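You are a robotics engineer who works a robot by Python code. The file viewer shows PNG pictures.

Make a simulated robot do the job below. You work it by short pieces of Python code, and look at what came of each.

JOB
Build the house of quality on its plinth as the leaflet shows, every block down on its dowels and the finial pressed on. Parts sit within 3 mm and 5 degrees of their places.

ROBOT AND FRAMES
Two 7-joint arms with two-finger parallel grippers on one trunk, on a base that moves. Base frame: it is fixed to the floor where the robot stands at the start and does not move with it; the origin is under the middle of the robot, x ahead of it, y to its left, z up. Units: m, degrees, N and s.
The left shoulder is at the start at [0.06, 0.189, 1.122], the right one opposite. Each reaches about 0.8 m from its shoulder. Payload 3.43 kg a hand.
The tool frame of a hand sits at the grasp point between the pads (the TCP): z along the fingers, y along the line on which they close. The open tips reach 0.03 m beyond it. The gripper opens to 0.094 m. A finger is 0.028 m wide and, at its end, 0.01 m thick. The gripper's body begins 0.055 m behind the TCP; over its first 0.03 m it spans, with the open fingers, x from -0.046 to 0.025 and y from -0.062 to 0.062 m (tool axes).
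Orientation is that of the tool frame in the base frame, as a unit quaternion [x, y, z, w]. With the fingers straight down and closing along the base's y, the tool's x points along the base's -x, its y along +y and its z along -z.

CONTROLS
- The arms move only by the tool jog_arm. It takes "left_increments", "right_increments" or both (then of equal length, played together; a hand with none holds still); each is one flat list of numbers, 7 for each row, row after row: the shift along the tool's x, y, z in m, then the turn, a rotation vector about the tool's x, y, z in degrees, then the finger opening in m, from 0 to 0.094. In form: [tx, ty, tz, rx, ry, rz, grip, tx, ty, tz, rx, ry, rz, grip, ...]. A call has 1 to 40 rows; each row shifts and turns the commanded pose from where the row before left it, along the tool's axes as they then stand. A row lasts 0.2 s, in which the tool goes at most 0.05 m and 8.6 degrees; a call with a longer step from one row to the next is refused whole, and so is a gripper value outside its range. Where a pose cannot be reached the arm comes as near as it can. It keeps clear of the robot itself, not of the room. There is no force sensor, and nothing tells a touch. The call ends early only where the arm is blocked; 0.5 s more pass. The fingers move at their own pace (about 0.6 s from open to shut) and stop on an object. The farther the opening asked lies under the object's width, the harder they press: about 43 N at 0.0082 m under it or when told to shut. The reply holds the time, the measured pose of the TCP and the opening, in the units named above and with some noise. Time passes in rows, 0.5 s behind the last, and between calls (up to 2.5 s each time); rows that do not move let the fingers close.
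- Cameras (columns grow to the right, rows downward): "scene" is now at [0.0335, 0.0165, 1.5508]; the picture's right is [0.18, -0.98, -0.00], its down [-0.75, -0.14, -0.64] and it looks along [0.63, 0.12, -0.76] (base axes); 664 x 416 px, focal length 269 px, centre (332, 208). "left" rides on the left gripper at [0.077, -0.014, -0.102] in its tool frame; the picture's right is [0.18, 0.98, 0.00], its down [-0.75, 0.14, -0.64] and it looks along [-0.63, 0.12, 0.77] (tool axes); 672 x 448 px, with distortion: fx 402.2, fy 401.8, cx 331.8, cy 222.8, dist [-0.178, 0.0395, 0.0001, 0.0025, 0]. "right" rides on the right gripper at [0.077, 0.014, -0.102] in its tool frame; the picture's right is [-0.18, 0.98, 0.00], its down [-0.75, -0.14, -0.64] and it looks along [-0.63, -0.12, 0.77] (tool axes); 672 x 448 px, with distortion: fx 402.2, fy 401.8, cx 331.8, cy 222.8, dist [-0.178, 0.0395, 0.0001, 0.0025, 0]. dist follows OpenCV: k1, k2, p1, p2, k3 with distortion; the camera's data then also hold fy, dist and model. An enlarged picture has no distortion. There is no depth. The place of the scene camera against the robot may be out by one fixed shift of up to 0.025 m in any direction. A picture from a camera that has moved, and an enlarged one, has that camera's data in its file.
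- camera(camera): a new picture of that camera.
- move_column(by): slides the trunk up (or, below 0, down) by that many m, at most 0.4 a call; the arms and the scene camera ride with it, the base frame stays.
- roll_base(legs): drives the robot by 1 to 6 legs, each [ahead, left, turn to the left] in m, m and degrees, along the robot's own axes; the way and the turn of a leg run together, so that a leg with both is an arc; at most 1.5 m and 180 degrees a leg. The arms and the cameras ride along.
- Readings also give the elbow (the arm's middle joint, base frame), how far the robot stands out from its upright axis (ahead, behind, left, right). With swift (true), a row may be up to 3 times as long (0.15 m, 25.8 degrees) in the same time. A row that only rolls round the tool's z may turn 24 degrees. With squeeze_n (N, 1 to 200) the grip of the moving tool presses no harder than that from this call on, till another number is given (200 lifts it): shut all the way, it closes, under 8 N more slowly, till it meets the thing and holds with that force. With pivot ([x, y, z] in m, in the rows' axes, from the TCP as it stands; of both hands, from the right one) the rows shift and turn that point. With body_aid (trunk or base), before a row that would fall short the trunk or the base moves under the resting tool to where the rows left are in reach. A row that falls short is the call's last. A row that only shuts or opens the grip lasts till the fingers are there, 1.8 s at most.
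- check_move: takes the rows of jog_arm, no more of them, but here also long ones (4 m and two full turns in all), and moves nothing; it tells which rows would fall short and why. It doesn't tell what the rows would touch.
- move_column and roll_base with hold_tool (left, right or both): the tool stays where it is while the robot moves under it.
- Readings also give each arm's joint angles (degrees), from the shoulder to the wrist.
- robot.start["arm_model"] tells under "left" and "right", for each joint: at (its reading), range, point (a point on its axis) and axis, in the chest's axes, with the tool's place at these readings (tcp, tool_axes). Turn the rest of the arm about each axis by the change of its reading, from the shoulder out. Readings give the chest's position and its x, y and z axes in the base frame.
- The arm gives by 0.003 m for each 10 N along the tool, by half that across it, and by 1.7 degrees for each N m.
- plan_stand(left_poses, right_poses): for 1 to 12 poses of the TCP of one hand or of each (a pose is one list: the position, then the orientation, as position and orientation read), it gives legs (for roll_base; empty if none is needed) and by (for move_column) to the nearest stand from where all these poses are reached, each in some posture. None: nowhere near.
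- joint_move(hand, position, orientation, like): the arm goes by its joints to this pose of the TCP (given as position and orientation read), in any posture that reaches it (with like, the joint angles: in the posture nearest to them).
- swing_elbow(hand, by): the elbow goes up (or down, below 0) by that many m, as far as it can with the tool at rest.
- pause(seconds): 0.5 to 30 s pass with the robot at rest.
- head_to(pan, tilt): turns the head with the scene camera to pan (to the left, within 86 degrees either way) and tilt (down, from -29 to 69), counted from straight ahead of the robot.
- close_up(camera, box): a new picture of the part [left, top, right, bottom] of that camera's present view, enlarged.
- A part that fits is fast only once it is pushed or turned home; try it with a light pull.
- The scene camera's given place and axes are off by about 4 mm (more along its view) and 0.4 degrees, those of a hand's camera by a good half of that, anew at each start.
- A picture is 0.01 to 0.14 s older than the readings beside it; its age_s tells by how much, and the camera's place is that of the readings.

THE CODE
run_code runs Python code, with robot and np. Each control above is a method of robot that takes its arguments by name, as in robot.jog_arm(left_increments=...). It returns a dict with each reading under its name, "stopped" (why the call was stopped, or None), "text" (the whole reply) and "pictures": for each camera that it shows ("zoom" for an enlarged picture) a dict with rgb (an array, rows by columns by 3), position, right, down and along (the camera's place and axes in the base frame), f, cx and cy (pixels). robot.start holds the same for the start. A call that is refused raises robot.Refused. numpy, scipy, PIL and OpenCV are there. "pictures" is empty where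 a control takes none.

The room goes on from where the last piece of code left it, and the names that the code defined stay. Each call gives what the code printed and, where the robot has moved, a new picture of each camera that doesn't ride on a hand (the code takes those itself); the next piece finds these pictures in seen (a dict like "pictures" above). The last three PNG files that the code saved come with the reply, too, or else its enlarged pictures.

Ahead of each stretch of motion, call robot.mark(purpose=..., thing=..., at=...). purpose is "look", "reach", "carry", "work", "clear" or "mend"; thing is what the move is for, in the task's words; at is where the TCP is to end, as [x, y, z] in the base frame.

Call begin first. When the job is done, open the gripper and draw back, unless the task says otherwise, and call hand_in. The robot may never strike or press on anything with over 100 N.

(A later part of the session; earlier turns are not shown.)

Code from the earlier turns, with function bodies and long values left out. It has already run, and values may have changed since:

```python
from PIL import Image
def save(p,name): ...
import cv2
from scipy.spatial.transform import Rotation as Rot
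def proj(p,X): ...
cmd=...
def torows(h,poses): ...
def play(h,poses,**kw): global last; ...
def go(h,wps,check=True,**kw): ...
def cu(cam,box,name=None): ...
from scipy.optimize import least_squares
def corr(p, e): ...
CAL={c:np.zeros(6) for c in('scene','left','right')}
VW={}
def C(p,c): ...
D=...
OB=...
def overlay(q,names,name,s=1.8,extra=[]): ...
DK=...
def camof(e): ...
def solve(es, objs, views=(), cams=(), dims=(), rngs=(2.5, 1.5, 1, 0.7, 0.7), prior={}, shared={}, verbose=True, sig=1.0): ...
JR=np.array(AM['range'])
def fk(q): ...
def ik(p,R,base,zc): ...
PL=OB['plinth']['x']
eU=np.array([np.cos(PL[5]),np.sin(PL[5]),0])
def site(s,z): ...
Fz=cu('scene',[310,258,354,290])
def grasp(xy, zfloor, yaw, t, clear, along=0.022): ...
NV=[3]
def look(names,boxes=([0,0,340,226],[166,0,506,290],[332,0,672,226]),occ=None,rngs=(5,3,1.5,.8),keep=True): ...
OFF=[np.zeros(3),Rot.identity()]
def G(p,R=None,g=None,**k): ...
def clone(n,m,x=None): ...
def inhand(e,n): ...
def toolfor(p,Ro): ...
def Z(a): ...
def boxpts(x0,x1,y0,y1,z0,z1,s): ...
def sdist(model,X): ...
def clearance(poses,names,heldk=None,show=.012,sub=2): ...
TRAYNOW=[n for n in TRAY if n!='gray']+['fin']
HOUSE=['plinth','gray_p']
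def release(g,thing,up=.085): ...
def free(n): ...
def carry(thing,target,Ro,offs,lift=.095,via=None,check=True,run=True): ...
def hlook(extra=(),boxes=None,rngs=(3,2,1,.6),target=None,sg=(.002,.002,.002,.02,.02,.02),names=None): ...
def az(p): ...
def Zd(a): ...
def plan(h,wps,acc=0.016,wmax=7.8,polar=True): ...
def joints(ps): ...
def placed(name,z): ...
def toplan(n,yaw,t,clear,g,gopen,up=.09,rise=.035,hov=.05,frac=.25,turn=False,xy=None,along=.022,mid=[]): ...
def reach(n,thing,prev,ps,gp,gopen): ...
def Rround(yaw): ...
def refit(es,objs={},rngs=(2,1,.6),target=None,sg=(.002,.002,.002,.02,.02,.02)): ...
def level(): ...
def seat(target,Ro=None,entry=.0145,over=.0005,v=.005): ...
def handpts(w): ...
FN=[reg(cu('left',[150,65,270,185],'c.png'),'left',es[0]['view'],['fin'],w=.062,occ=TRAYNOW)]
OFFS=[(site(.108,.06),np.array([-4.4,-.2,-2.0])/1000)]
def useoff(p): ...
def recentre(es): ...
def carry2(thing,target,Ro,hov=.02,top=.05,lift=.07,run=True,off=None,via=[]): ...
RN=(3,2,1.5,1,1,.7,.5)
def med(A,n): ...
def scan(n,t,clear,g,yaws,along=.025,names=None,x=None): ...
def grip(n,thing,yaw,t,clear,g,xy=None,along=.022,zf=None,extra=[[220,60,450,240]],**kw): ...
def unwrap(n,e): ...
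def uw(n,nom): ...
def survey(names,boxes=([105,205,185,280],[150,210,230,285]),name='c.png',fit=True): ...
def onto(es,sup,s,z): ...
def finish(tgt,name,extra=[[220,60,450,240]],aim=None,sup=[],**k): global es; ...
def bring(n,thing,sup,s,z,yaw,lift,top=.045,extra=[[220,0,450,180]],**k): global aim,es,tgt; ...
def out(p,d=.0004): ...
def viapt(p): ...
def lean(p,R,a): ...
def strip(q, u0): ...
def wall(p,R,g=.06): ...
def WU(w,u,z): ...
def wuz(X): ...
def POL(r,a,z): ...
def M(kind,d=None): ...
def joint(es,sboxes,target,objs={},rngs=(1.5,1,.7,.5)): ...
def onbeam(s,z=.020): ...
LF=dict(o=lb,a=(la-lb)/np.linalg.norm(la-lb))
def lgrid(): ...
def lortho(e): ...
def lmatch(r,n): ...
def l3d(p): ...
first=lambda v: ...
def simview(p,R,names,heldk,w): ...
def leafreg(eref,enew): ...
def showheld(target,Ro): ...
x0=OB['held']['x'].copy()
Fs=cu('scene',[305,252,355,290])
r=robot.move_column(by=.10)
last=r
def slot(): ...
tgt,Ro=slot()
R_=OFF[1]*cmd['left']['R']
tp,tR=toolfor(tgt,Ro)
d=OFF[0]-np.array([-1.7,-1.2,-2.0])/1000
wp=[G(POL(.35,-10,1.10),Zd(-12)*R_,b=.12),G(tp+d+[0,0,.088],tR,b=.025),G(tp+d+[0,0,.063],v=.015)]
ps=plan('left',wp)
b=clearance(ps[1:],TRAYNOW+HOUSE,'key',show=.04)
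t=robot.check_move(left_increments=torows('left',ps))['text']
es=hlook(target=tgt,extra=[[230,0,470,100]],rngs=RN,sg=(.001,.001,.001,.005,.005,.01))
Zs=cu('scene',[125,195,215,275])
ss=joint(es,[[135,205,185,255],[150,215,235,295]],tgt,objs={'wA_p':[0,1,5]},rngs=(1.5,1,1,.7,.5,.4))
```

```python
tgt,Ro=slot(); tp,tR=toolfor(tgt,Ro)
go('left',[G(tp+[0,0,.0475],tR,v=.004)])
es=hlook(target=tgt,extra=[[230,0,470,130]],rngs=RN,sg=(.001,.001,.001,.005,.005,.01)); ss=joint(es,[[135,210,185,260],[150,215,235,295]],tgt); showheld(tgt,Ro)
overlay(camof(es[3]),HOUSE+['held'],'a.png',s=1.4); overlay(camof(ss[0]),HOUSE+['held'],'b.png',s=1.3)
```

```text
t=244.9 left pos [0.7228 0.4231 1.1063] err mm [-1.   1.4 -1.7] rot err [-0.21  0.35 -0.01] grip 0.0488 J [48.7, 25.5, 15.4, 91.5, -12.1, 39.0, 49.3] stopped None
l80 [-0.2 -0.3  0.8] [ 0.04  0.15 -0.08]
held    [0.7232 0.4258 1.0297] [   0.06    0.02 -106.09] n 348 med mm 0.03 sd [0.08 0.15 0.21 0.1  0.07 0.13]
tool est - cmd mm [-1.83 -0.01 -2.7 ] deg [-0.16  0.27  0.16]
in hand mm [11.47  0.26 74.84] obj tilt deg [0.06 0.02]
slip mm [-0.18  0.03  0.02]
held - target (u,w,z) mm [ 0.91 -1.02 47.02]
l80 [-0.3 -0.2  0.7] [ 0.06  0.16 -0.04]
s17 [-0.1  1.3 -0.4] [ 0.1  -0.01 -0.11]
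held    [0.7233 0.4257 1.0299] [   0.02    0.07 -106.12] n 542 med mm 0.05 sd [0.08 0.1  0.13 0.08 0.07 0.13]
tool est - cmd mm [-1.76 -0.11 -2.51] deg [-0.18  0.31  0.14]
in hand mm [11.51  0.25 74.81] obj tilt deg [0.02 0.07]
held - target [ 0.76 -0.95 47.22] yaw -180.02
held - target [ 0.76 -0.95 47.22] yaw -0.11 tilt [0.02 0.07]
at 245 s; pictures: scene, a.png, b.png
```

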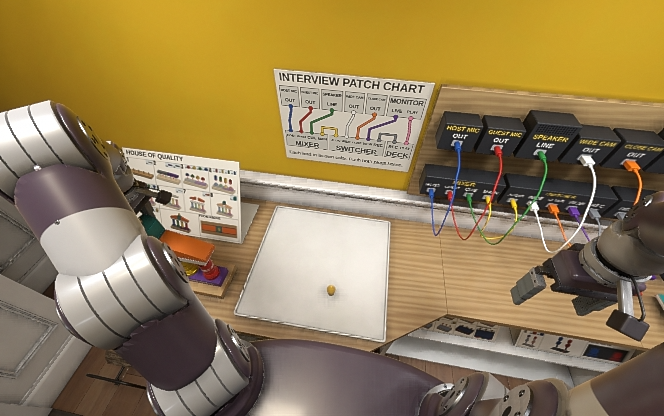

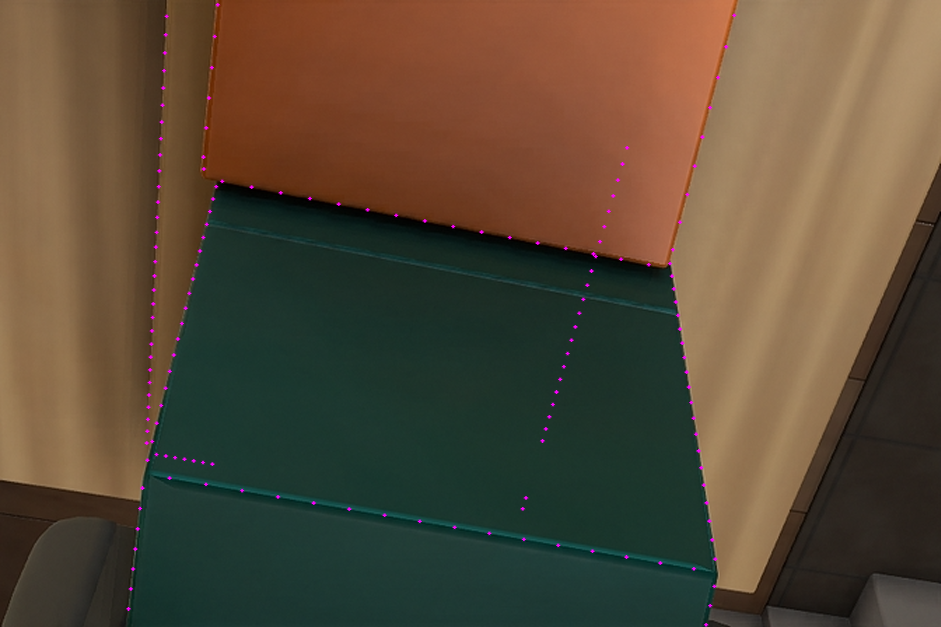

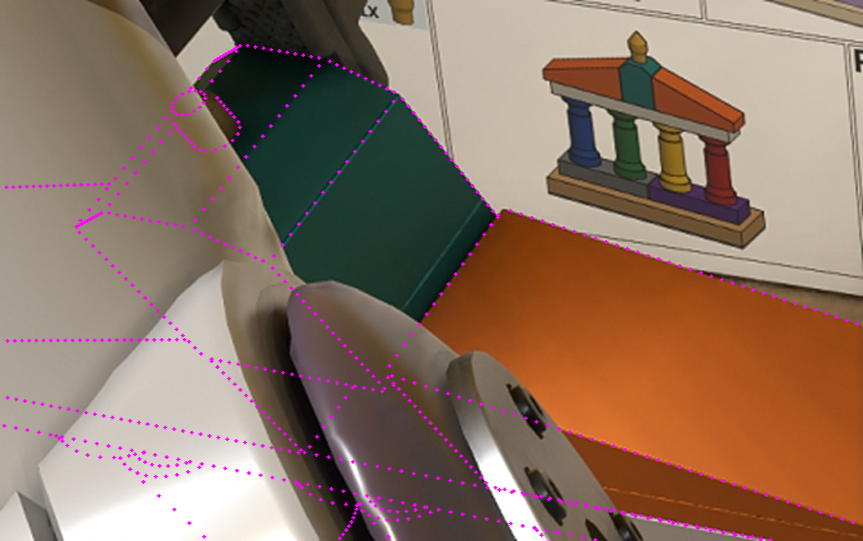

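```python
err=OB['held']['x'][:3]-tgt; err[2]=0
tp,tR=toolfor(tgt+.35*err,Ro)
go('left',[G(tp+[0,0,.040],tR,v=.006,b=0),G(tp+[0,0,.0155],v=.008)])
es=hlook(target=tgt,extra=[[230,40,470,200]],rngs=RN,sg=(.001,.001,.001,.005,.005,.01)); ss=joint(es,[[135,215,185,265],[150,215,235,295]],tgt); showheld(tgt,Ro)
err=OB['held']['x'][:3]-tgt
if np.linalg.norm(err[:2])<.0016 and abs(err[2]-.0155)<.002 and np.degrees(np.hypot(*OB['held']['x'][3:5]))<.8:
    err[2]=0; seat(tgt+.5*err,Ro,entry=.013,over=.0008,v=.004)
    es=hlook(target=tgt,extra=[[230,60,470,220]],rngs=RN,sg=(.001,.001,.001,.005,.005,.01)); ss=joint(es,[[135,215,185,265],[150,215,235,295]],tgt); showheld(tgt,Ro)
overlay(camof(es[1]),HOUSE+['held'],'a.png',s=1.4); overlay(camof(ss[0]),HOUSE+['held'],'b.png',s=1.3)
```

```text
t=246.3 left pos [0.724  0.4201 1.075 ] err mm [-0.2 -1.  -1.2] rot err [-0.13  0.32 -0.13] grip 0.0488 J [48.5, 27.7, 17.6, 91.6, -13.6, 34.4, 51.4] stopped None
l81 [0.2 1.  0.2] [-0.09  0.09 -0.09]
held    [0.724  0.4241 0.9988] [   0.07   -0.14 -106.05] n 298 med mm 0.04 sd [0.18 0.2  0.15 0.12 0.15 0.18]
tool est - cmd mm [-1.62 -1.1  -1.9 ] deg [-0.11  0.23  0.12]
in hand mm [11.48  0.19 74.83] obj tilt deg [ 0.07 -0.14]
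slip mm [-0.03 -0.06  0.02]
held - target (u,w,z) mm [-0.5  0.2 16.1]
l81 [0.1 1.  0.1] [-0.08  0.1  -0.08]
s18 [-0.2  1.2 -0.6] [ 0.1  -0.   -0.11]
held    [0.7239 0.4241 0.9988] [   0.07   -0.06 -105.99] n 542 med mm 0.08 sd [0.15 0.14 0.11 0.1  0.12 0.15]
tool est - cmd mm [-1.61 -1.15 -1.84] deg [-0.11  0.24  0.12]
in hand mm [11.52  0.26 74.79] obj tilt deg [ 0.07 -0.06]
held - target [-0.6   0.14 16.19] yaw -179.89
held - target [-0.6   0.14 16.19] yaw 0.02 tilt [ 0.07 -0.06]
t=247.5 left pos [0.7241 0.4212 1.0577] err mm [-0.2 -0.3 -1.5] rot err [-0.06  0.26 -0.11] grip 0.0488 J [48.5, 29.3, 18.7, 91.2, -14.5, 32.1, 52.4] stopped None
l82 [-0.5  0.   0.4] [-0.05  0.11 -0.11]
held    [0.7242 0.4247 0.9827] [   0.44   -0.22 -106.13] n 301 med mm 0.06 sd [0.26 0.23 0.16 0.13 0.2  0.22]
tool est - cmd mm [-1.53 -0.64 -1.52] deg [0.   0.23 0.1 ]
in hand mm [11.72  0.07 74.24] obj tilt deg [ 0.44 -0.22]
slip mm [ 0.2  -0.19 -0.56]
held - target (u,w,z) mm [0.06 0.17 0.03]
l82 [-0.4 -0.   0.5] [-0.06  0.11 -0.13]
s19 [-0.5  1.2 -0.3] [ 0.07  0.02 -0.05]
held    [0.7239 0.4251 0.9825] [   0.67   -0.04 -105.91] n 490 med mm 0.09 sd [0.19 0.17 0.11 0.11 0.15 0.16]
tool est - cmd mm [-1.54 -0.61 -1.56] deg [0.01 0.21 0.11]
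in hand mm [11.44  0.41 74.46] obj tilt deg [ 0.67 -0.04]
held - target [ 0.42 -0.17 -0.17] yaw -179.81
held - target [ 0.42 -0.17 -0.17] yaw 0.1 tilt [ 0.67 -0.04]
at 248 s; pictures: scene, a.png, b.png
```

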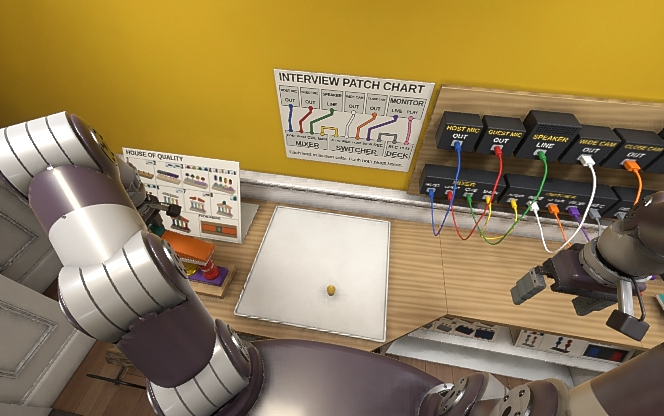

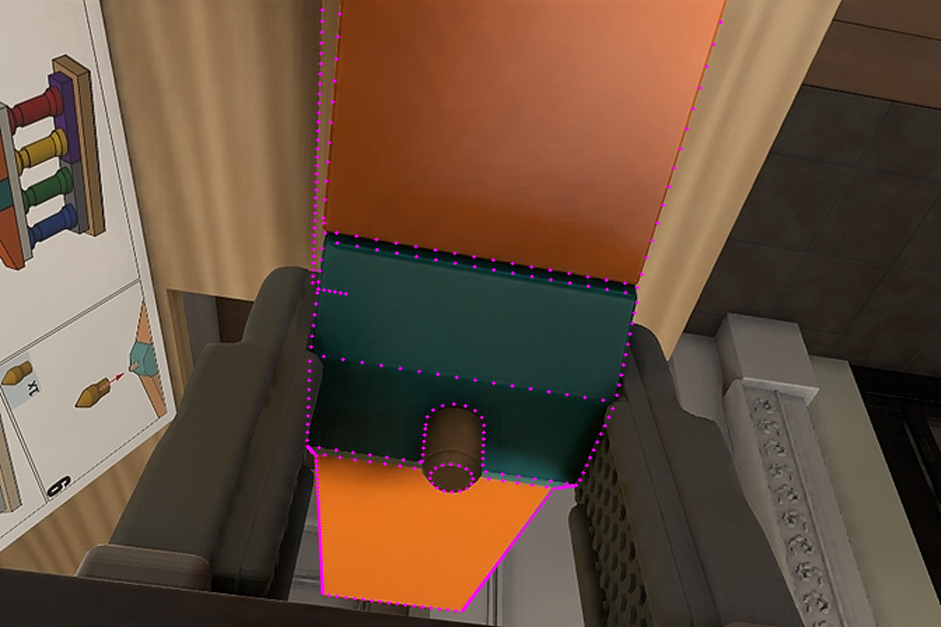

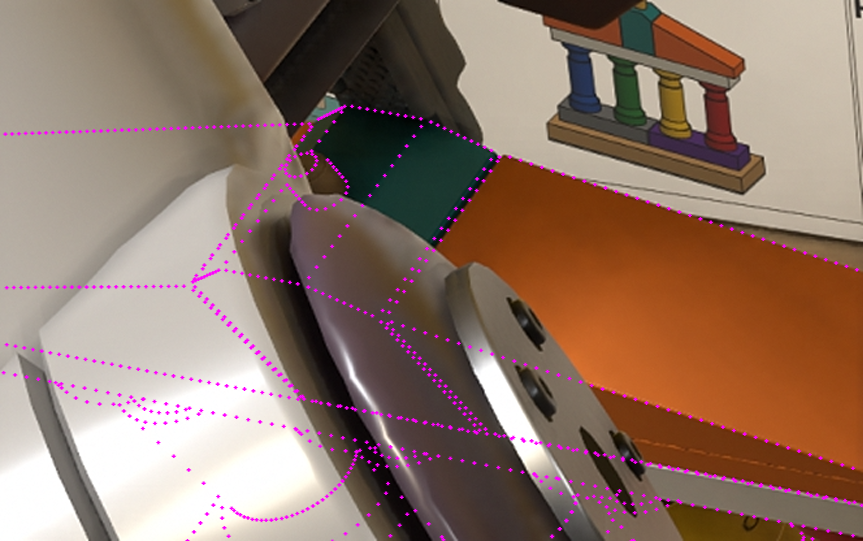

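```python
OFFS.append((cmd['left']['p'].copy(),OFF[0].copy())); OB['held']['x'][:3]=tgt+.0001*eU; placed('key_p',tgt[2])
Fs2=cu('scene',[308,274,353,304])
ims=[np.asarray(e['pic']['rgb']) for e in FN]+[np.asarray(cu('left',[70,195,150,260])['rgb'])]
Image.fromarray(np.vstack([np.hstack([i[::-1,::-1] for i in ims[:2]]),np.hstack([i[::-1,::-1] for i in ims[2:]])]).astype(np.uint8)).save('a.png'); save(Fs2,'b.png')
```

```text
at 248 s; pictures: a.png, b.png
```

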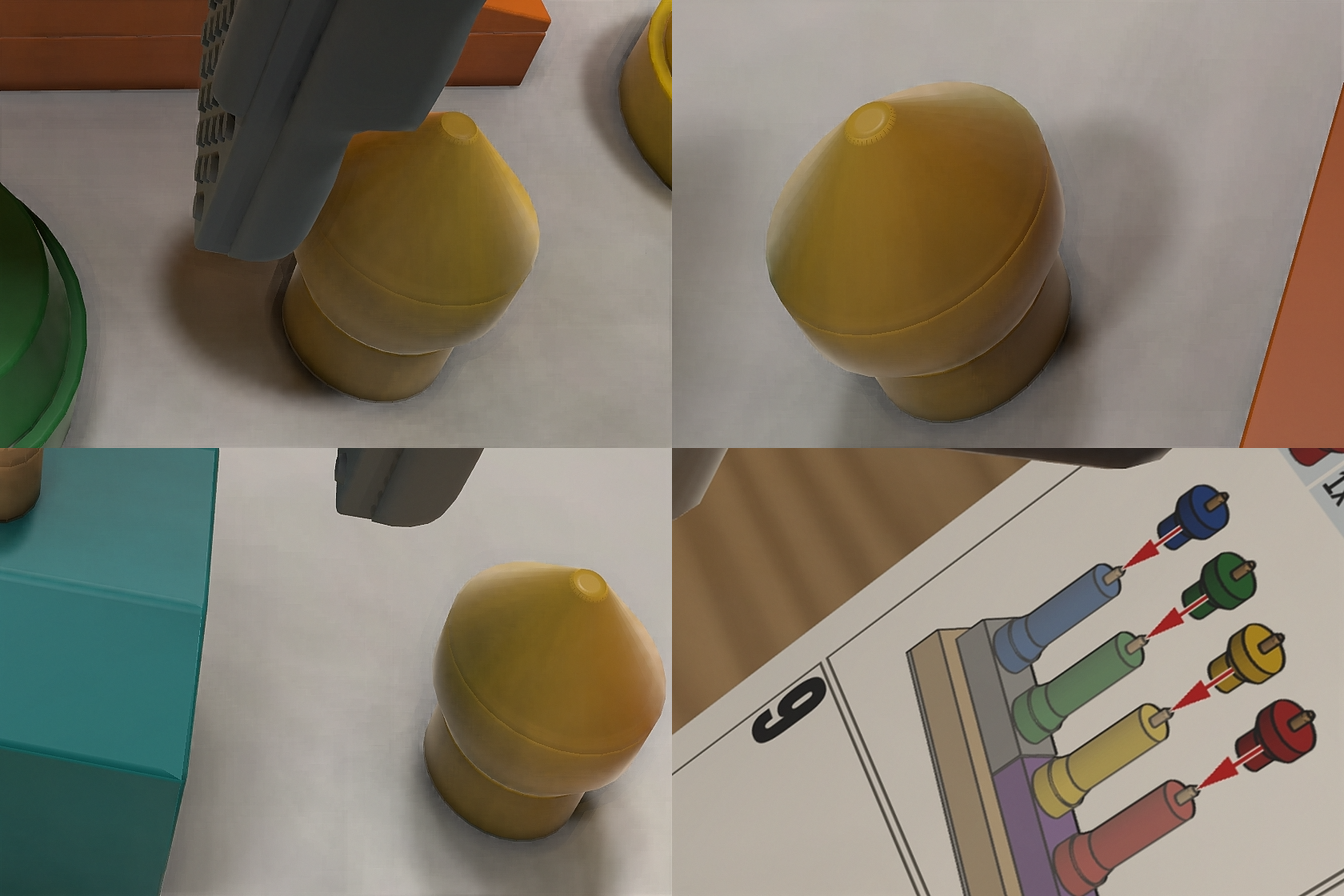

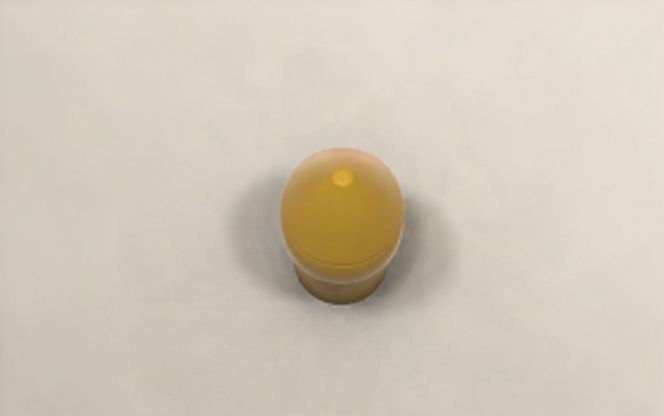

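```python
import inspect
print(cmd['left'], OFF, OB['fin'], OB['key_p'], HOUSE, TRAYNOW)
print({k:v for k,v in last.items() if k not in('text','pictures')})
a=cu('scene',[305,265,357,315],'a.png'); b=cu('scene',[95,190,245,305],'b.png')
```

```text
{'p': array([0.7243, 0.4215, 1.0592]), 'R': Rotation.from_matrix(array([[-0.2721, -0.9599,  0.0667],
                            [-0.939 ,  0.2801,  0.1996],
                            [-0.2102, -0.0083, -0.9776]])), 'g': 0.04} [array([-0.0015, -0.0006, -0.0016]), Rotation.from_matrix(array([[ 1.    , -0.0019,  0.0037],
                            [ 0.0019,  1.    , -0.0002],
                            [-0.0037,  0.0002,  1.    ]]))] {'k': 'fin', 'x': array([ 0.6193, -0.0527,  0.804 ,  0.    ,  0.    ,  0.    ])} {'k': 'key', 'x': array([ 0.724 ,  0.4248,  0.9827,  0.    ,  0.    , -1.8484])} ['plinth', 'gray_p', 'purple_p', 'bbase_p', 'gbase_p', 'ybase_p', 'rbase_p', 'bcol_p', 'gcol_p', 'ycol_p', 'rcol_p', 'bcap_p', 'gcap_p', 'ycap_p', 'rcap_p', 'beam_p', 'wB_p', 'wA_p', 'key_p'] ['fin']
{'stopped': None, 'time_s': 247.5, 'left_position': [0.7241, 0.4212, 1.0577], 'left_orientation': [-0.596, 0.796, 0.061, 0.085], 'left_gripper_width': 0.0488, 'left_joint angles': [48.5, 29.3, 18.7, 91.2, -14.5, 32.1, 52.4], 'left_elbow': [0.5398, 0.2691, 1.441], 'right_position': [0.4194, -0.4173, 1.1996], 'right_orientation': [0.137, 0.991, -0.001, -0.001], 'right_gripper_width': 0.0938, 'right_joint angles': [35.8, -11.4, 18.0, 118.8, -0.1, 54.6, -35.7], 'right_elbow': [0.2679, -0.2304, 1.5335], "left joints allow a turn about the tool's z of": [220.0, -120.0], 'trunk travel left (down, up)': [-0.798, 0.192], 'robot x, y, heading': [0.248, -0.0147, -15.5], 'stands out': [0.395, 0.26, 0.581, 0.403], 'chest position': [0.2485, -0.0144, 1.2234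], 'chest axes': [[0.9634, -0.268, -0.0008], [0.268, 0.9634, -0.0008], [0.001, 0.0005, 1.0]], 'head pan, tilt': [10.4, 49.8]}
at 248 s; pictures: a.png, b.png
```

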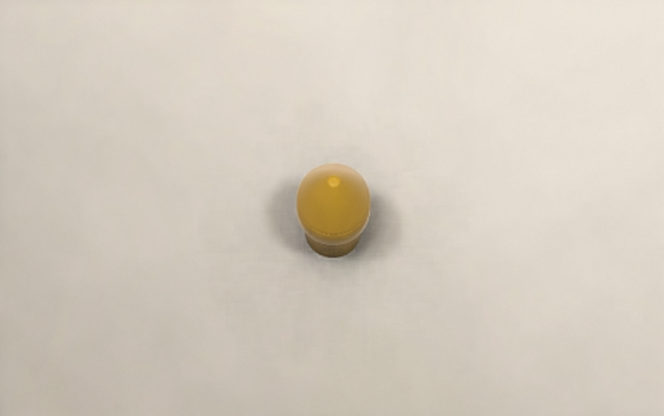

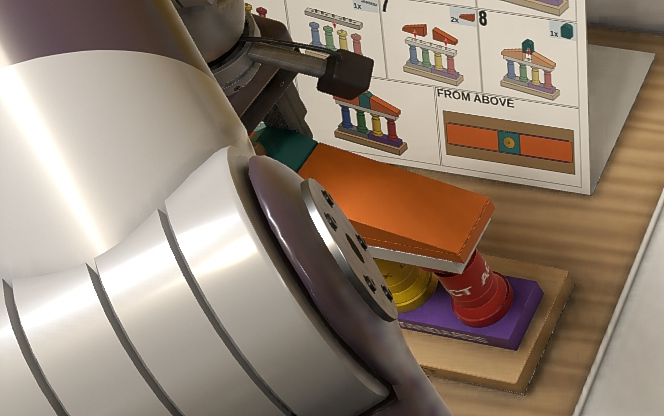

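```python
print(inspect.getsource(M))
print(len(FN),[ (e['view'],e['pic']['rgb'].shape) for e in FN])
print(type(Fz),type(Fs),type(Fs2))
ims=[]
for e in FN:
    q=camof(e); c=proj(q,np.array([OB['fin']['x'][:3]+[0,0,.024]]))[0]; d=np.linalg.norm(q['position']-OB['fin']['x'][:3]); r=int(q['f']*.04/d)
    print(e['view'],c,r,q['position'],np.degrees(np.arcsin((q['position'][2]-.828)/d)))
    im=np.asarray(e['pic']['rgb']).astype(np.uint8)
    Mx=np.array([[200/r,0,200-c[0]*200/r],[0,200/r,200-c[1]*200/r]])
    ims.append(cv2.warpAffine(im,Mx,(400,400),flags=cv2.INTER_CUBIC))
Image.fromarray(np.hstack(ims)).save('a.png')
b=cu('left',[0,0,672,448],'b.png')
```

```text
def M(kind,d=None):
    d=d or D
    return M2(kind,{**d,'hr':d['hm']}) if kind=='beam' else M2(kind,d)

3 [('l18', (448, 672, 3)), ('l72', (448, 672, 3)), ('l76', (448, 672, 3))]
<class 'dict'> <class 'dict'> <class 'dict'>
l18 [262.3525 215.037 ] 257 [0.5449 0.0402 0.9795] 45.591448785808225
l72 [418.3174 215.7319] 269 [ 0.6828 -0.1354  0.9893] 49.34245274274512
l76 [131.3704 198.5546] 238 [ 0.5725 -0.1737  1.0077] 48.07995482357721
at 248 s; pictures: a.png, b.png
```

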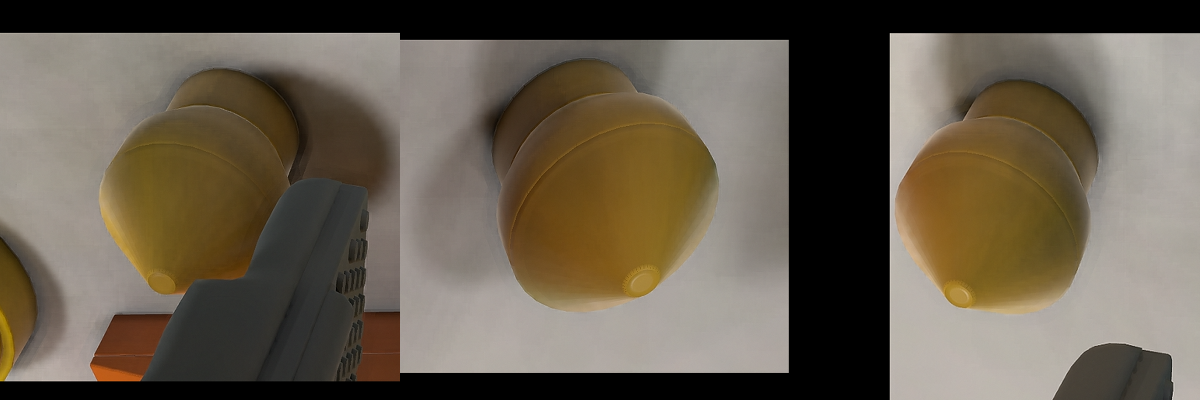

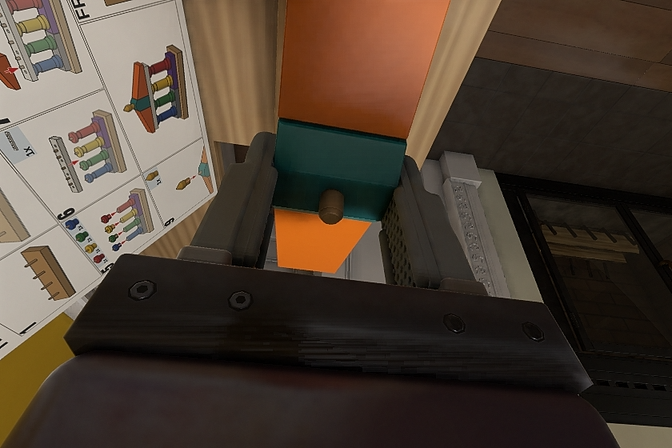

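```python
a=cu('left',[130,140,240,214]); im=np.asarray(a['rgb']).astype(np.uint8)
Image.fromarray(im).rotate(-110,expand=True,resample=Image.BICUBIC).resize((1000,1200)).save('a.png')
a=cu('left',[110,40,220,140]); im=np.asarray(a['rgb']).astype(np.uint8)
Image.fromarray(im).rotate(-100,expand=True,resample=Image.BICUBIC).save('b.png')
```

```text
at 248 s; pictures: a.png, b.png
```

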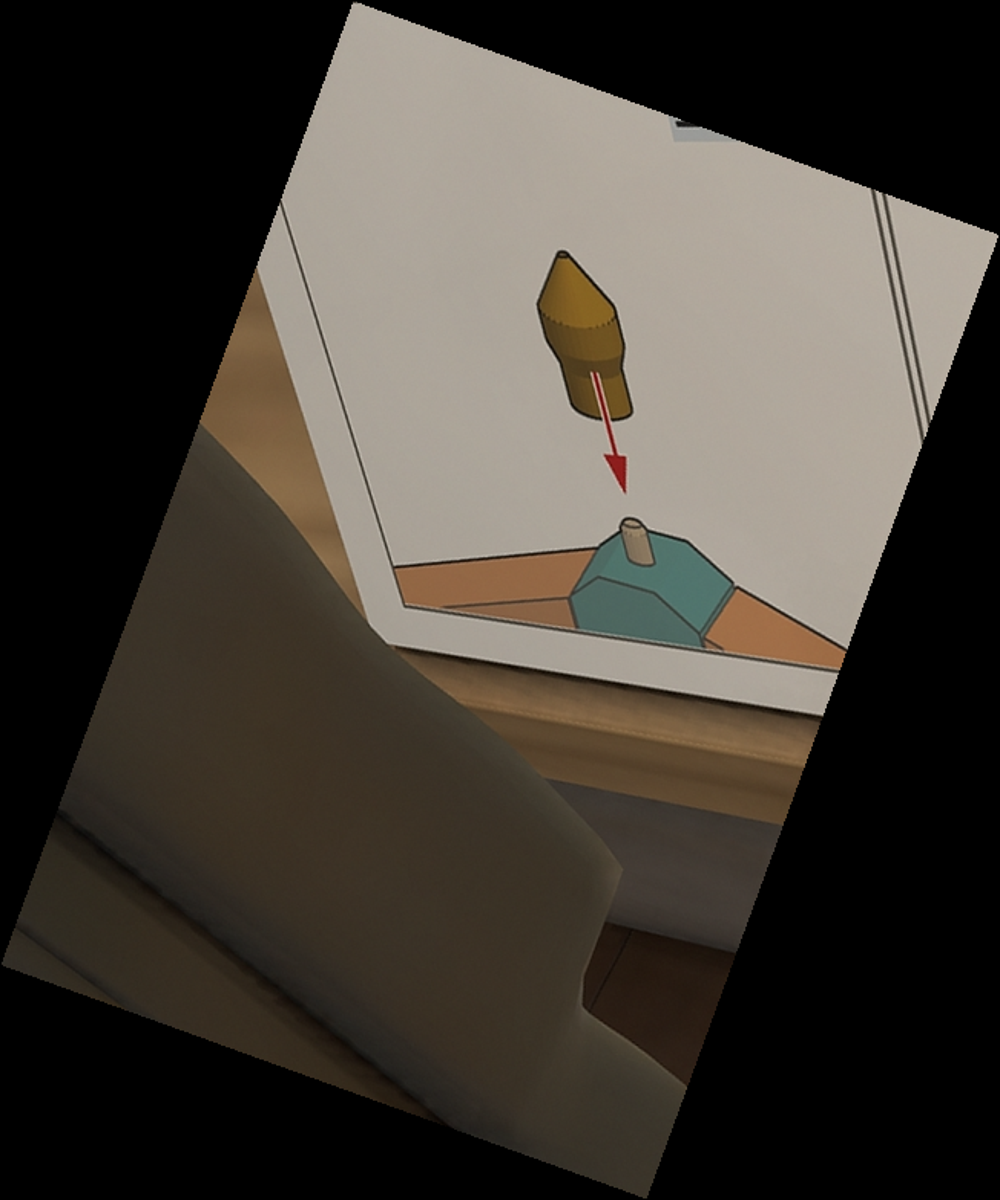

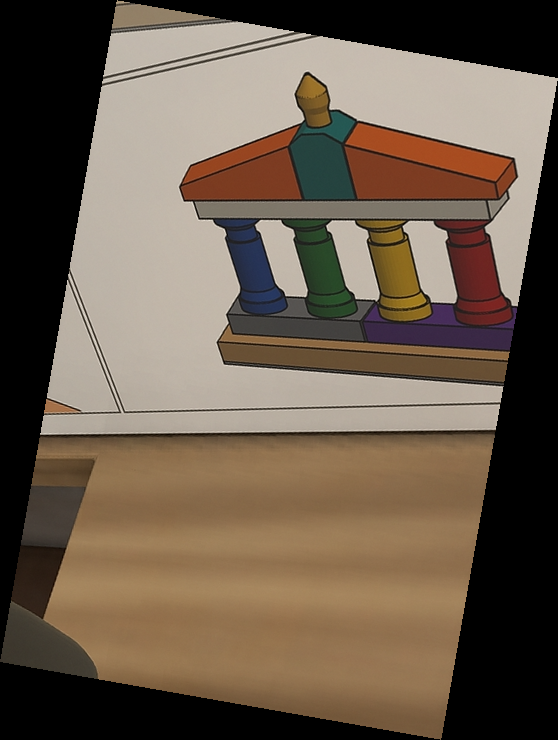

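```python
vlast='l%d'%(NV[0]-1); print(vlast,VW[vlast])
a=cu('left',[150,155,225,205]); q=corr(a,CAL['left']+VW[vlast])
# centre ray to the leaflet plane
n=np.cross(LF['a'],LF['b']); ray=q['along']+(( (336-q['cx'])/q['f'])*q['right'])+((224-q['cy'])/q['f'])*q['down']
t=((LF['o']-q['position'])@n)/(ray@n); c=q['position']+t*ray
s=.00007; gx,gy=np.meshgrid(np.arange(-500,500),np.arange(-500,500))
X=c+gx[...,None]*s*LF['a']+gy[...,None]*s*LF['b']
uv=proj(q,X.reshape(-1,3)).reshape(1000,1000,2).astype(np.float32)
im=cv2.remap(np.asarray(a['rgb']).astype(np.uint8),uv[...,0],uv[...,1],cv2.INTER_CUBIC); Image.fromarray(im).save('a.png'); LIM=im
print(LF['a'],LF['b'],{k:D[k] for k in D if k[0] in 'nt'})
```

```text
l82 [-0.0004 -0.      0.0005 -0.0011  0.0019 -0.0023]
[0.246  0.9693 0.0045] [ 0.4786 -0.1255  0.869 ] {'tL': 0.025, 'tW': 0.025, 'tH': np.float64(0.066409709685519), 'th': np.float64(0.056101280707606095), 'tt': np.float64(0.010979302802603624), 'nr': 0.011, 'nh': 0.016, 'nR': 0.014, 'nz': 0.03, 'nH': 0.05, 'nt': 0.002}
at 248 s; pictures: a.png
```

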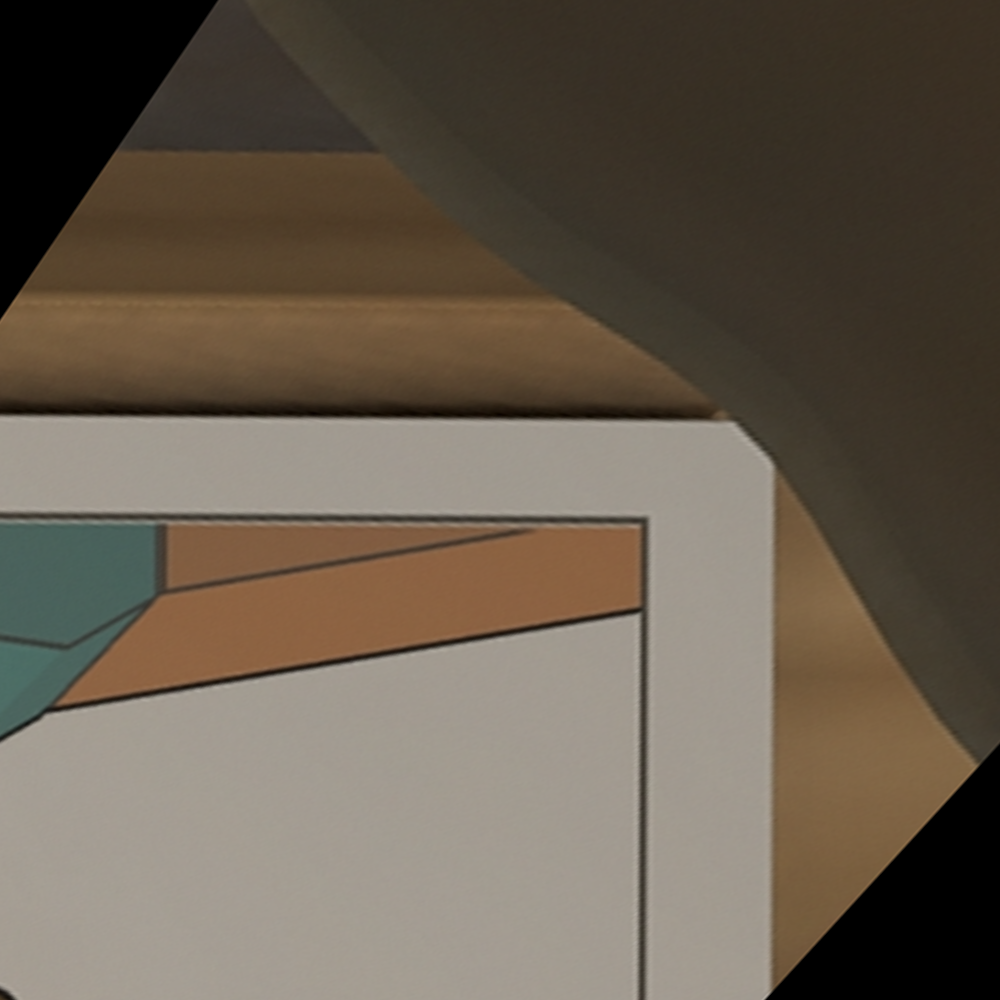

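```python
c2=c-600*s*LF['a']+750*s*LF['b']
X=c2-gx[...,None]*s*.9*LF['a']-gy[...,None]*s*.9*LF['b']
uv=proj(q,X.reshape(-1,3)).reshape(1000,1000,2).astype(np.float32)
im=cv2.remap(np.asarray(a['rgb']).astype(np.uint8),uv[...,0],uv[...,1],cv2.INTER_CUBIC); Image.fromarray(im).save('a.png'); LIM=im
```

```text
at 248 s; pictures: a.png
```

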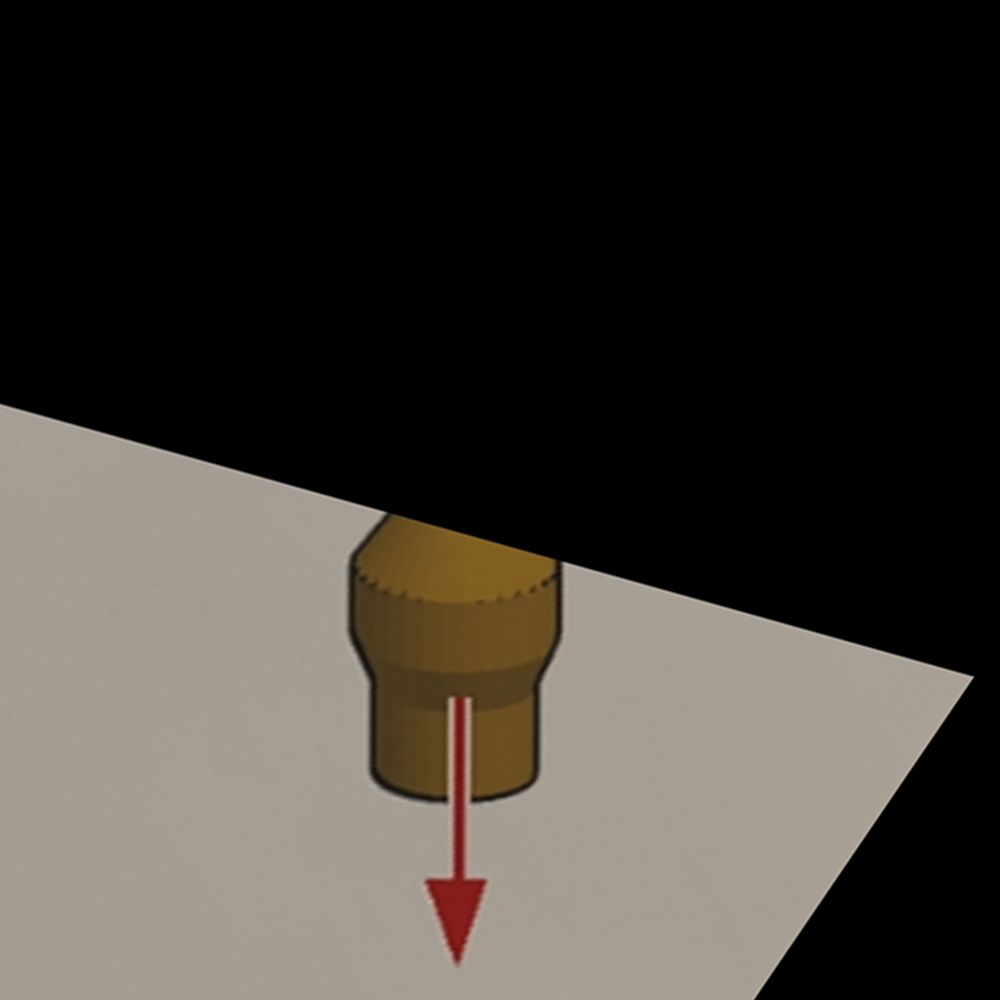

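```python
if 'M3' not in globals(): M3=M
D.update(nr=.011,nh=.013,nR=.014,nb=.020,nz=.030,nH=.048,nt=.002)
def M(kind,d=None):
    d=d or D
    if kind=='fin': return [('f',0,0,0,d['nr'],d['nh'],d['nr'],'bs'),('f',0,0,d['nh'],d['nr'],d['nb'],d['nR'],''),('f',0,0,d['nb'],d['nR'],d['nz'],d['nR'],'bts'),('f',0,0,d['nz'],d['nR'],d['nH'],d['nt'],'ts')]
    return M3(kind,d)
DK['fin']=['nr','nR','nb','nz','nH']
x0=OB['fin']['x'].copy(); ims=[]
for e in FN:
    e=dict(e); e['names']=['fin']; e['occ']=['fin']; OB['fin']['x']=x0.copy()
    solve([e],{'fin':[0,1]},rngs=(4,2,1,.6,.5))
    overlay(camof(e),['fin'],'c.png',s=1.); ims.append(np.array(Image.open('c.png').convert('RGB')))
OB['fin']['x']=x0
Image.fromarray(np.hstack(ims)).save('a.png')
def joints(ps,zc=1.2234):
    q=np.array(last['left_joint angles'],float); Rb=Zd(-15.55).as_matrix(); out=[]
    for p,R,g in ps:
        pl=Rb.T@(p-[.248,-.0147,zc]); Rl=Rb.T@R.as_matrix(); q0=np.clip(q,JR[:,0]+.01,JR[:,1]-.01)
        def f(q):
            a,B=fk(q); return np.r_[(a-pl)*1000,Rot.from_matrix(B@Rl.T).as_rotvec(degrees=True)*3,0.01*(q-q0)]
        q=least_squares(f,q0,bounds=(JR[:,0],JR[:,1])).x; out.append(q)
    print(np.round(out).astype(int)[:,[0,3,4,5,6]].T)
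print(JR.T)
for yaw,t in[(74,6),(55,6),(36,6),(74,9)]:
    print('----',yaw,t)
    ps,gp,ok=toplan('fin',yaw,t,.014,.05,.066,up=.045,rise=.035,hov=.05,frac=.25,along=.018); joints(ps+[(gp-OFF[0],ps[-1][1],.05)])
```

```text
fin     [ 0.6195 -0.0527  0.804 ] [0. 0. 0.] n 64 med mm 0.07 sd [0.05 0.07]
fin     [ 0.6191 -0.0522  0.804 ] [0. 0. 0.] n 116 med mm 0.06 sd [0.04 0.04]
fin     [ 0.6193 -0.051   0.804 ] [0. 0. 0.] n 117 med mm 0.11 sd [0.05 0.06]
[[-129.  -18.  -26.    2. -164. -115. -172.]
 [ 129.  155.   95.  147.  164.   55.  172.]]
---- 74 6
17 rows; near: {'finger-key_p': (7.9, 1), 'finger-fin': (11.0, 16)}
every row is in reach
[[ 48  48  44  39  34  28  23  17  10   4  -3  -9 -15 -21 -24 -26 -26]
 [ 91  93  98 103 107 110 112 113 112 110 107 103  99  95  92  90  82]
 [-14 -13 -14 -15 -16 -18 -20 -23 -25 -26 -27 -27 -26 -23 -21 -20 -25]
 [ 34  36  35  34  33  30  26  23  21  19  17  16  16  16  16  16  13]
 [ 52  52  60  68  76  84  92 100 108 116 122 127 131 133 134 135 139]]
---- 55 6
17 rows; near: {'finger-key_p': (7.9, 1), 'finger-fin': (11.0, 16)}
every row is in reach
[[ 48  48  44  39  34  29  23  17  11   4  -3  -9 -15 -21 -25 -26 -26]
 [ 91  93  98 103 108 111 113 114 113 111 107 103  99  95  92  90  81]
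 [-14 -13 -14 -15 -16 -18 -20 -23 -26 -28 -30 -31 -30 -28 -27 -26 -31]
 [ 34  36  35  34  32  29  25  22  19  17  15  14  14  14  14  14  12]
 [ 52  52  58  64  70  77  84  91  98 105 111 116 119 121 121 121 127]]
---- 36 6
17 rows; near: {'finger-key_p': (7.9, 1), 'finger-fin': (11.0, 16)}
every row is in reach
[[ 48  48  44  39  34  29  23  17  11   4  -2  -9 -15 -21 -25 -26 -26]
 [ 91  93  98 104 108 112 114 115 114 111 108 103  99  94  92  90  79]
 [-14 -13 -14 -14 -15 -17 -20 -23 -26 -30 -32 -34 -34 -33 -31 -30 -36]
 [ 34  36  35  33  31  27  23  20  17  15  13  12  12  12  12  12  10]
 [ 52  51  55  60  64  69  75  82  88  94 100 104 106 107 107 107 113]]
---- 74 9
17 rows; near: {'finger-key_p': (7.9, 1), 'finger-fin': (11.0, 16)}
every row is in reach
[[ 48  48  43  39  33  28  22  16   9   2  -4 -11 -17 -23 -26 -27 -27]
 [ 91  93  98 103 107 110 112 112 111 109 106 102  97  93  90  88  80]
 [-14 -13 -15 -16 -18 -20 -23 -26 -28 -30 -31 -31 -30 -28 -26 -25 -29]
 [ 34  36  35  35  33  30  27  24  22  21  19  19  19  19  19  20  17]
 [ 52  52  60  69  78  86  95 104 113 120 127 132 136 139 140 141 145]]
at 248 s; pictures: scene, c.png
```

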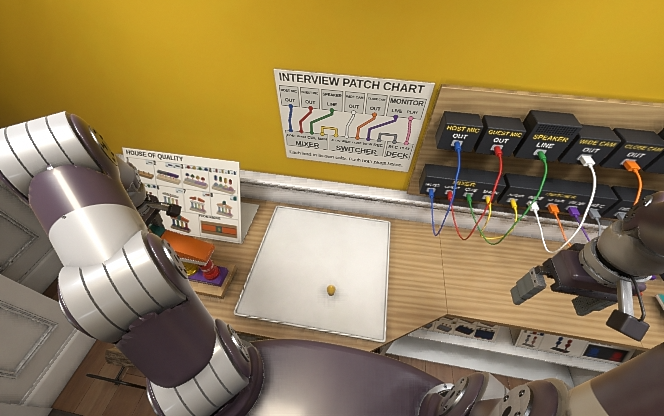

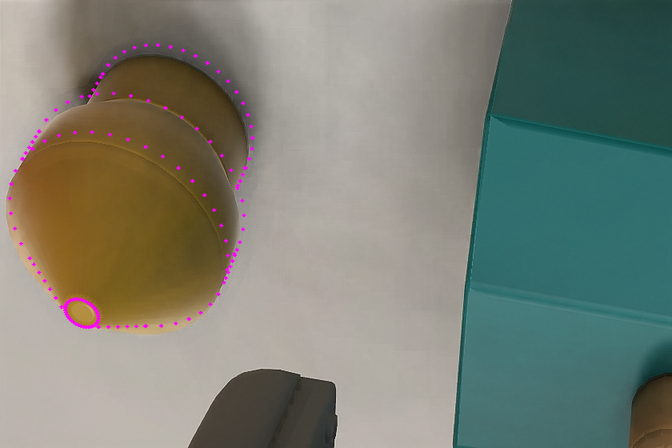

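```python
EE=[]
for i,e in enumerate(FN):
    e=dict(e); n='fin%d'%i; clone('fin',n); e['names']=[n]; e['occ']=[n]; EE.append(e)
OB['fin2']['x'][:2]+=[-.0005,.0005]
solve(EE,{f'fin{i}':[0,1] for i in range(3)},rngs=(3,3,2,2,1.5),dims=['nH'])
solve(EE,{f'fin{i}':[0,1] for i in range(3)},rngs=(1.5,1,.7,.5),dims=['nr','nR','nb','nz','nH'])
ims=[]
for i,e in enumerate(EE):
    overlay(camof(e),[f'fin{i}'],'/tmp/t.png',s=1.); im=np.array(Image.open('/tmp/t.png').convert('RGB'))
    u=int(np.clip(proj(camof(e),np.array([OB['fin']['x'][:3]+[0,0,.024]]))[0][0]-200,0,272)); ims.append(im[:,u:u+400])
Image.fromarray(np.hstack(ims)).save('b.png')
```

```text
{'nH': 46.23}
fin0    [ 0.6195 -0.0527  0.804 ] [0. 0. 0.] n 72 med mm 0.08 sd [0.05 0.06]
fin1    [ 0.6191 -0.0522  0.804 ] [0. 0. 0.] n 149 med mm 0.07 sd [0.03 0.04]
fin2    [ 0.6198 -0.0496  0.804 ] [0. 0. 0.] n 149 med mm 0.07 sd [0.03 0.04]
{'nr': 11.06, 'nR': 14.0, 'nb': 19.6, 'nz': 29.93, 'nH': 46.03}
fin0    [ 0.6196 -0.0528  0.804 ] [0. 0. 0.] n 65 med mm 0.05 sd [0.08 0.1 ]
fin1    [ 0.6191 -0.0521  0.804 ] [0. 0. 0.] n 146 med mm 0.04 sd [0.06 0.08]
fin2    [ 0.6198 -0.0495  0.804 ] [0. 0. 0.] n 140 med mm 0.04 sd [0.05 0.09]
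at 248 s; pictures: t.png, b.png
```

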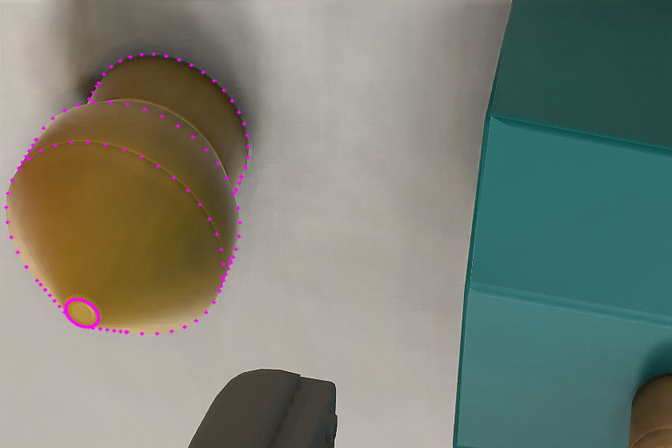

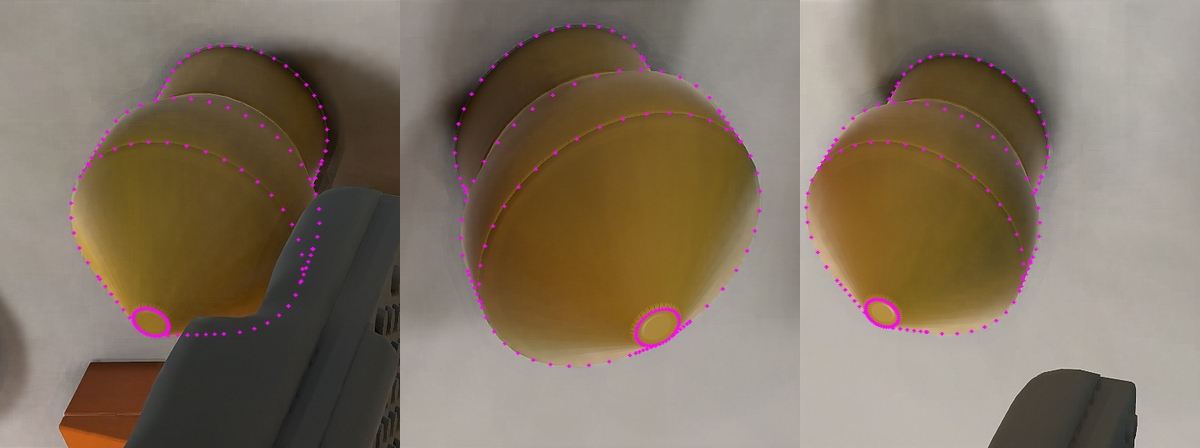

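```python
D.update(nr=.011,nh=.013,nR=.014,nb=.020,nz=.030,nH=.046,nt=.002)
def M(kind,d=None):
    d=d or D
    if kind=='fin': return [('f',0,0,0,d['nr'],d['nh'],d['nr'],'bts'),('f',0,0,d['nh'],d['nr'],d['nb'],d['nR'],'s'),('f',0,0,d['nb'],d['nR'],d['nz'],d['nR'],'ts'),('f',0,0,d['nz'],d['nR'],d['nH'],d['nt'],'ts')]
    return M3(kind,d)
DK['fin']=['nr','nR','nh','nb','nz','nH','nt']
solve(EE,{f'fin{i}':[0,1] for i in range(3)},rngs=(1.5,1,.7,.5),dims=['nh','nb','nt'])
ims=[]
for i,e in enumerate(EE):
    overlay(camof(e),[f'fin{i}'],'b.png',s=1.); im=np.array(Image.open('b.png').convert('RGB'))
    u=int(np.clip(proj(camof(e),np.array([OB['fin']['x'][:3]+[0,0,.024]]))[0][0]-200,0,272)); ims.append(im[:,u:u+400])
Image.fromarray(np.hstack(ims)).save('b.png')
KT=np.r_[OB['key_p']['x'][:2],OB['key_p']['x'][2]+.066]; print(KT,PL[2]+.22)
for yaw,t in[(74,6),(55,6),(36,6),(74,9),(55,9)]:
    for dz in(0,.02,.04):
        gp,gR=grasp(KT,KT[2],yaw,t,.013,.018); print(yaw,t,dz,ik(gp+[0,0,dz]-OFF[0],gR,(.248,-.0147,-15.55),1.2234))
```

```text
{'nh': 12.71, 'nb': 19.96, 'nt': 2.03}
fin0    [ 0.6195 -0.0528  0.804 ] [0. 0. 0.] n 78 med mm 0.05 sd [0.05 0.05]
fin1    [ 0.6191 -0.0521  0.804 ] [0. 0. 0.] n 152 med mm 0.05 sd [0.04 0.04]
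fin2    [ 0.6198 -0.0495  0.804 ] [0. 0. 0.] n 150 med mm 0.04 sd [0.03 0.04]
[0.724  0.4248 1.0487] 1.0486500213215981
74 6 0 (0.0, array([50., 32., 10., 90., -6., 44., 43.]))
74 6 0.02 (0.0, array([50., 32.,  6., 91., -5., 46., 43.]))
74 6 0.04 (0.0, array([50., 32.,  2., 92., -5., 49., 42.]))
55 6 0 (0.0, array([51., 32., 10., 91., -3., 42., 22.]))
55 6 0.02 (0.0, array([51., 30.,  9., 90., -3., 45., 21.]))
55 6 0.04 (0.0, array([51., 31.,  4., 92., -3., 48., 21.]))
36 6 0 (0.0, array([52., 31., 10., 91.,  0., 42., -1.]))
36 6 0.02 (0.0, array([52., 29., 10., 90.,  0., 45., -1.]))
36 6 0.04 (0.0, array([52., 30.,  5., 92.,  0., 47., -1.]))
74 9 0 (0.0, array([49., 31., 10., 92., -9., 40., 47.]))
74 9 0.02 (0.0, array([49., 29., 10., 91., -9., 43., 46.]))
74 9 0.04 (0.0, array([49., 29.,  7., 92., -8., 46., 46.]))
55 9 0 (0.0, array([51., 30., 10., 94., -5., 38., 24.]))
55 9 0.02 (0.0, array([51., 28., 10., 93., -5., 41., 23.]))
55 9 0.04 (0.0, array([51., 26., 10., 91., -4., 44., 23.]))
at 248 s; pictures: b.png
```

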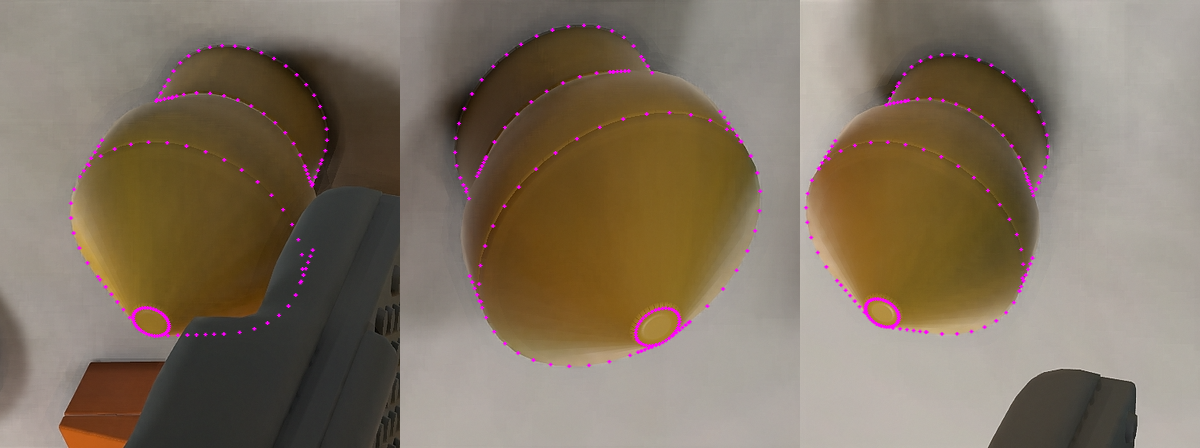

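```python
ps,gp,ok=toplan('fin',74,8,.0122,.052,.066,up=.05,rise=.038,hov=.05,frac=.25,along=.019)
assert ok
release(.066,'teal keystone',up=.04); robot.mark(purpose='reach',thing='finial',at=gp.tolist()); play('left',ps)
es=look(['fin'],keep=False,rngs=None,boxes=[[166,0,506,290],[250,40,430,180]])
overlay(camof(es[0]),['fin'],'a.png',s=1.3)
b=cu('scene',[95,190,245,305],'b.png')
```

```text
17 rows; near: {'finger-key_p': (7.9, 0)}
every row is in reach
t=248.1 left pos [0.7231 0.421  1.057 ] err mm [-1.2 -0.5 -2.2] rot err [ 0.01  0.17 -0.12] grip 0.0663 J [48.5, 29.3, 18.8, 91.3, -14.7, 32.0, 52.6] stopped None
t=252.4 left pos [ 0.6201 -0.055   0.8979] err mm [-0.  -0.3 -1.5] rot err [-0.11  0.35  0.38] grip 0.052 J [-26.5, 34.3, 43.6, 89.5, -23.8, 17.6, 139.4] stopped None
at 252 s; pictures: scene, a.png, b.png
```

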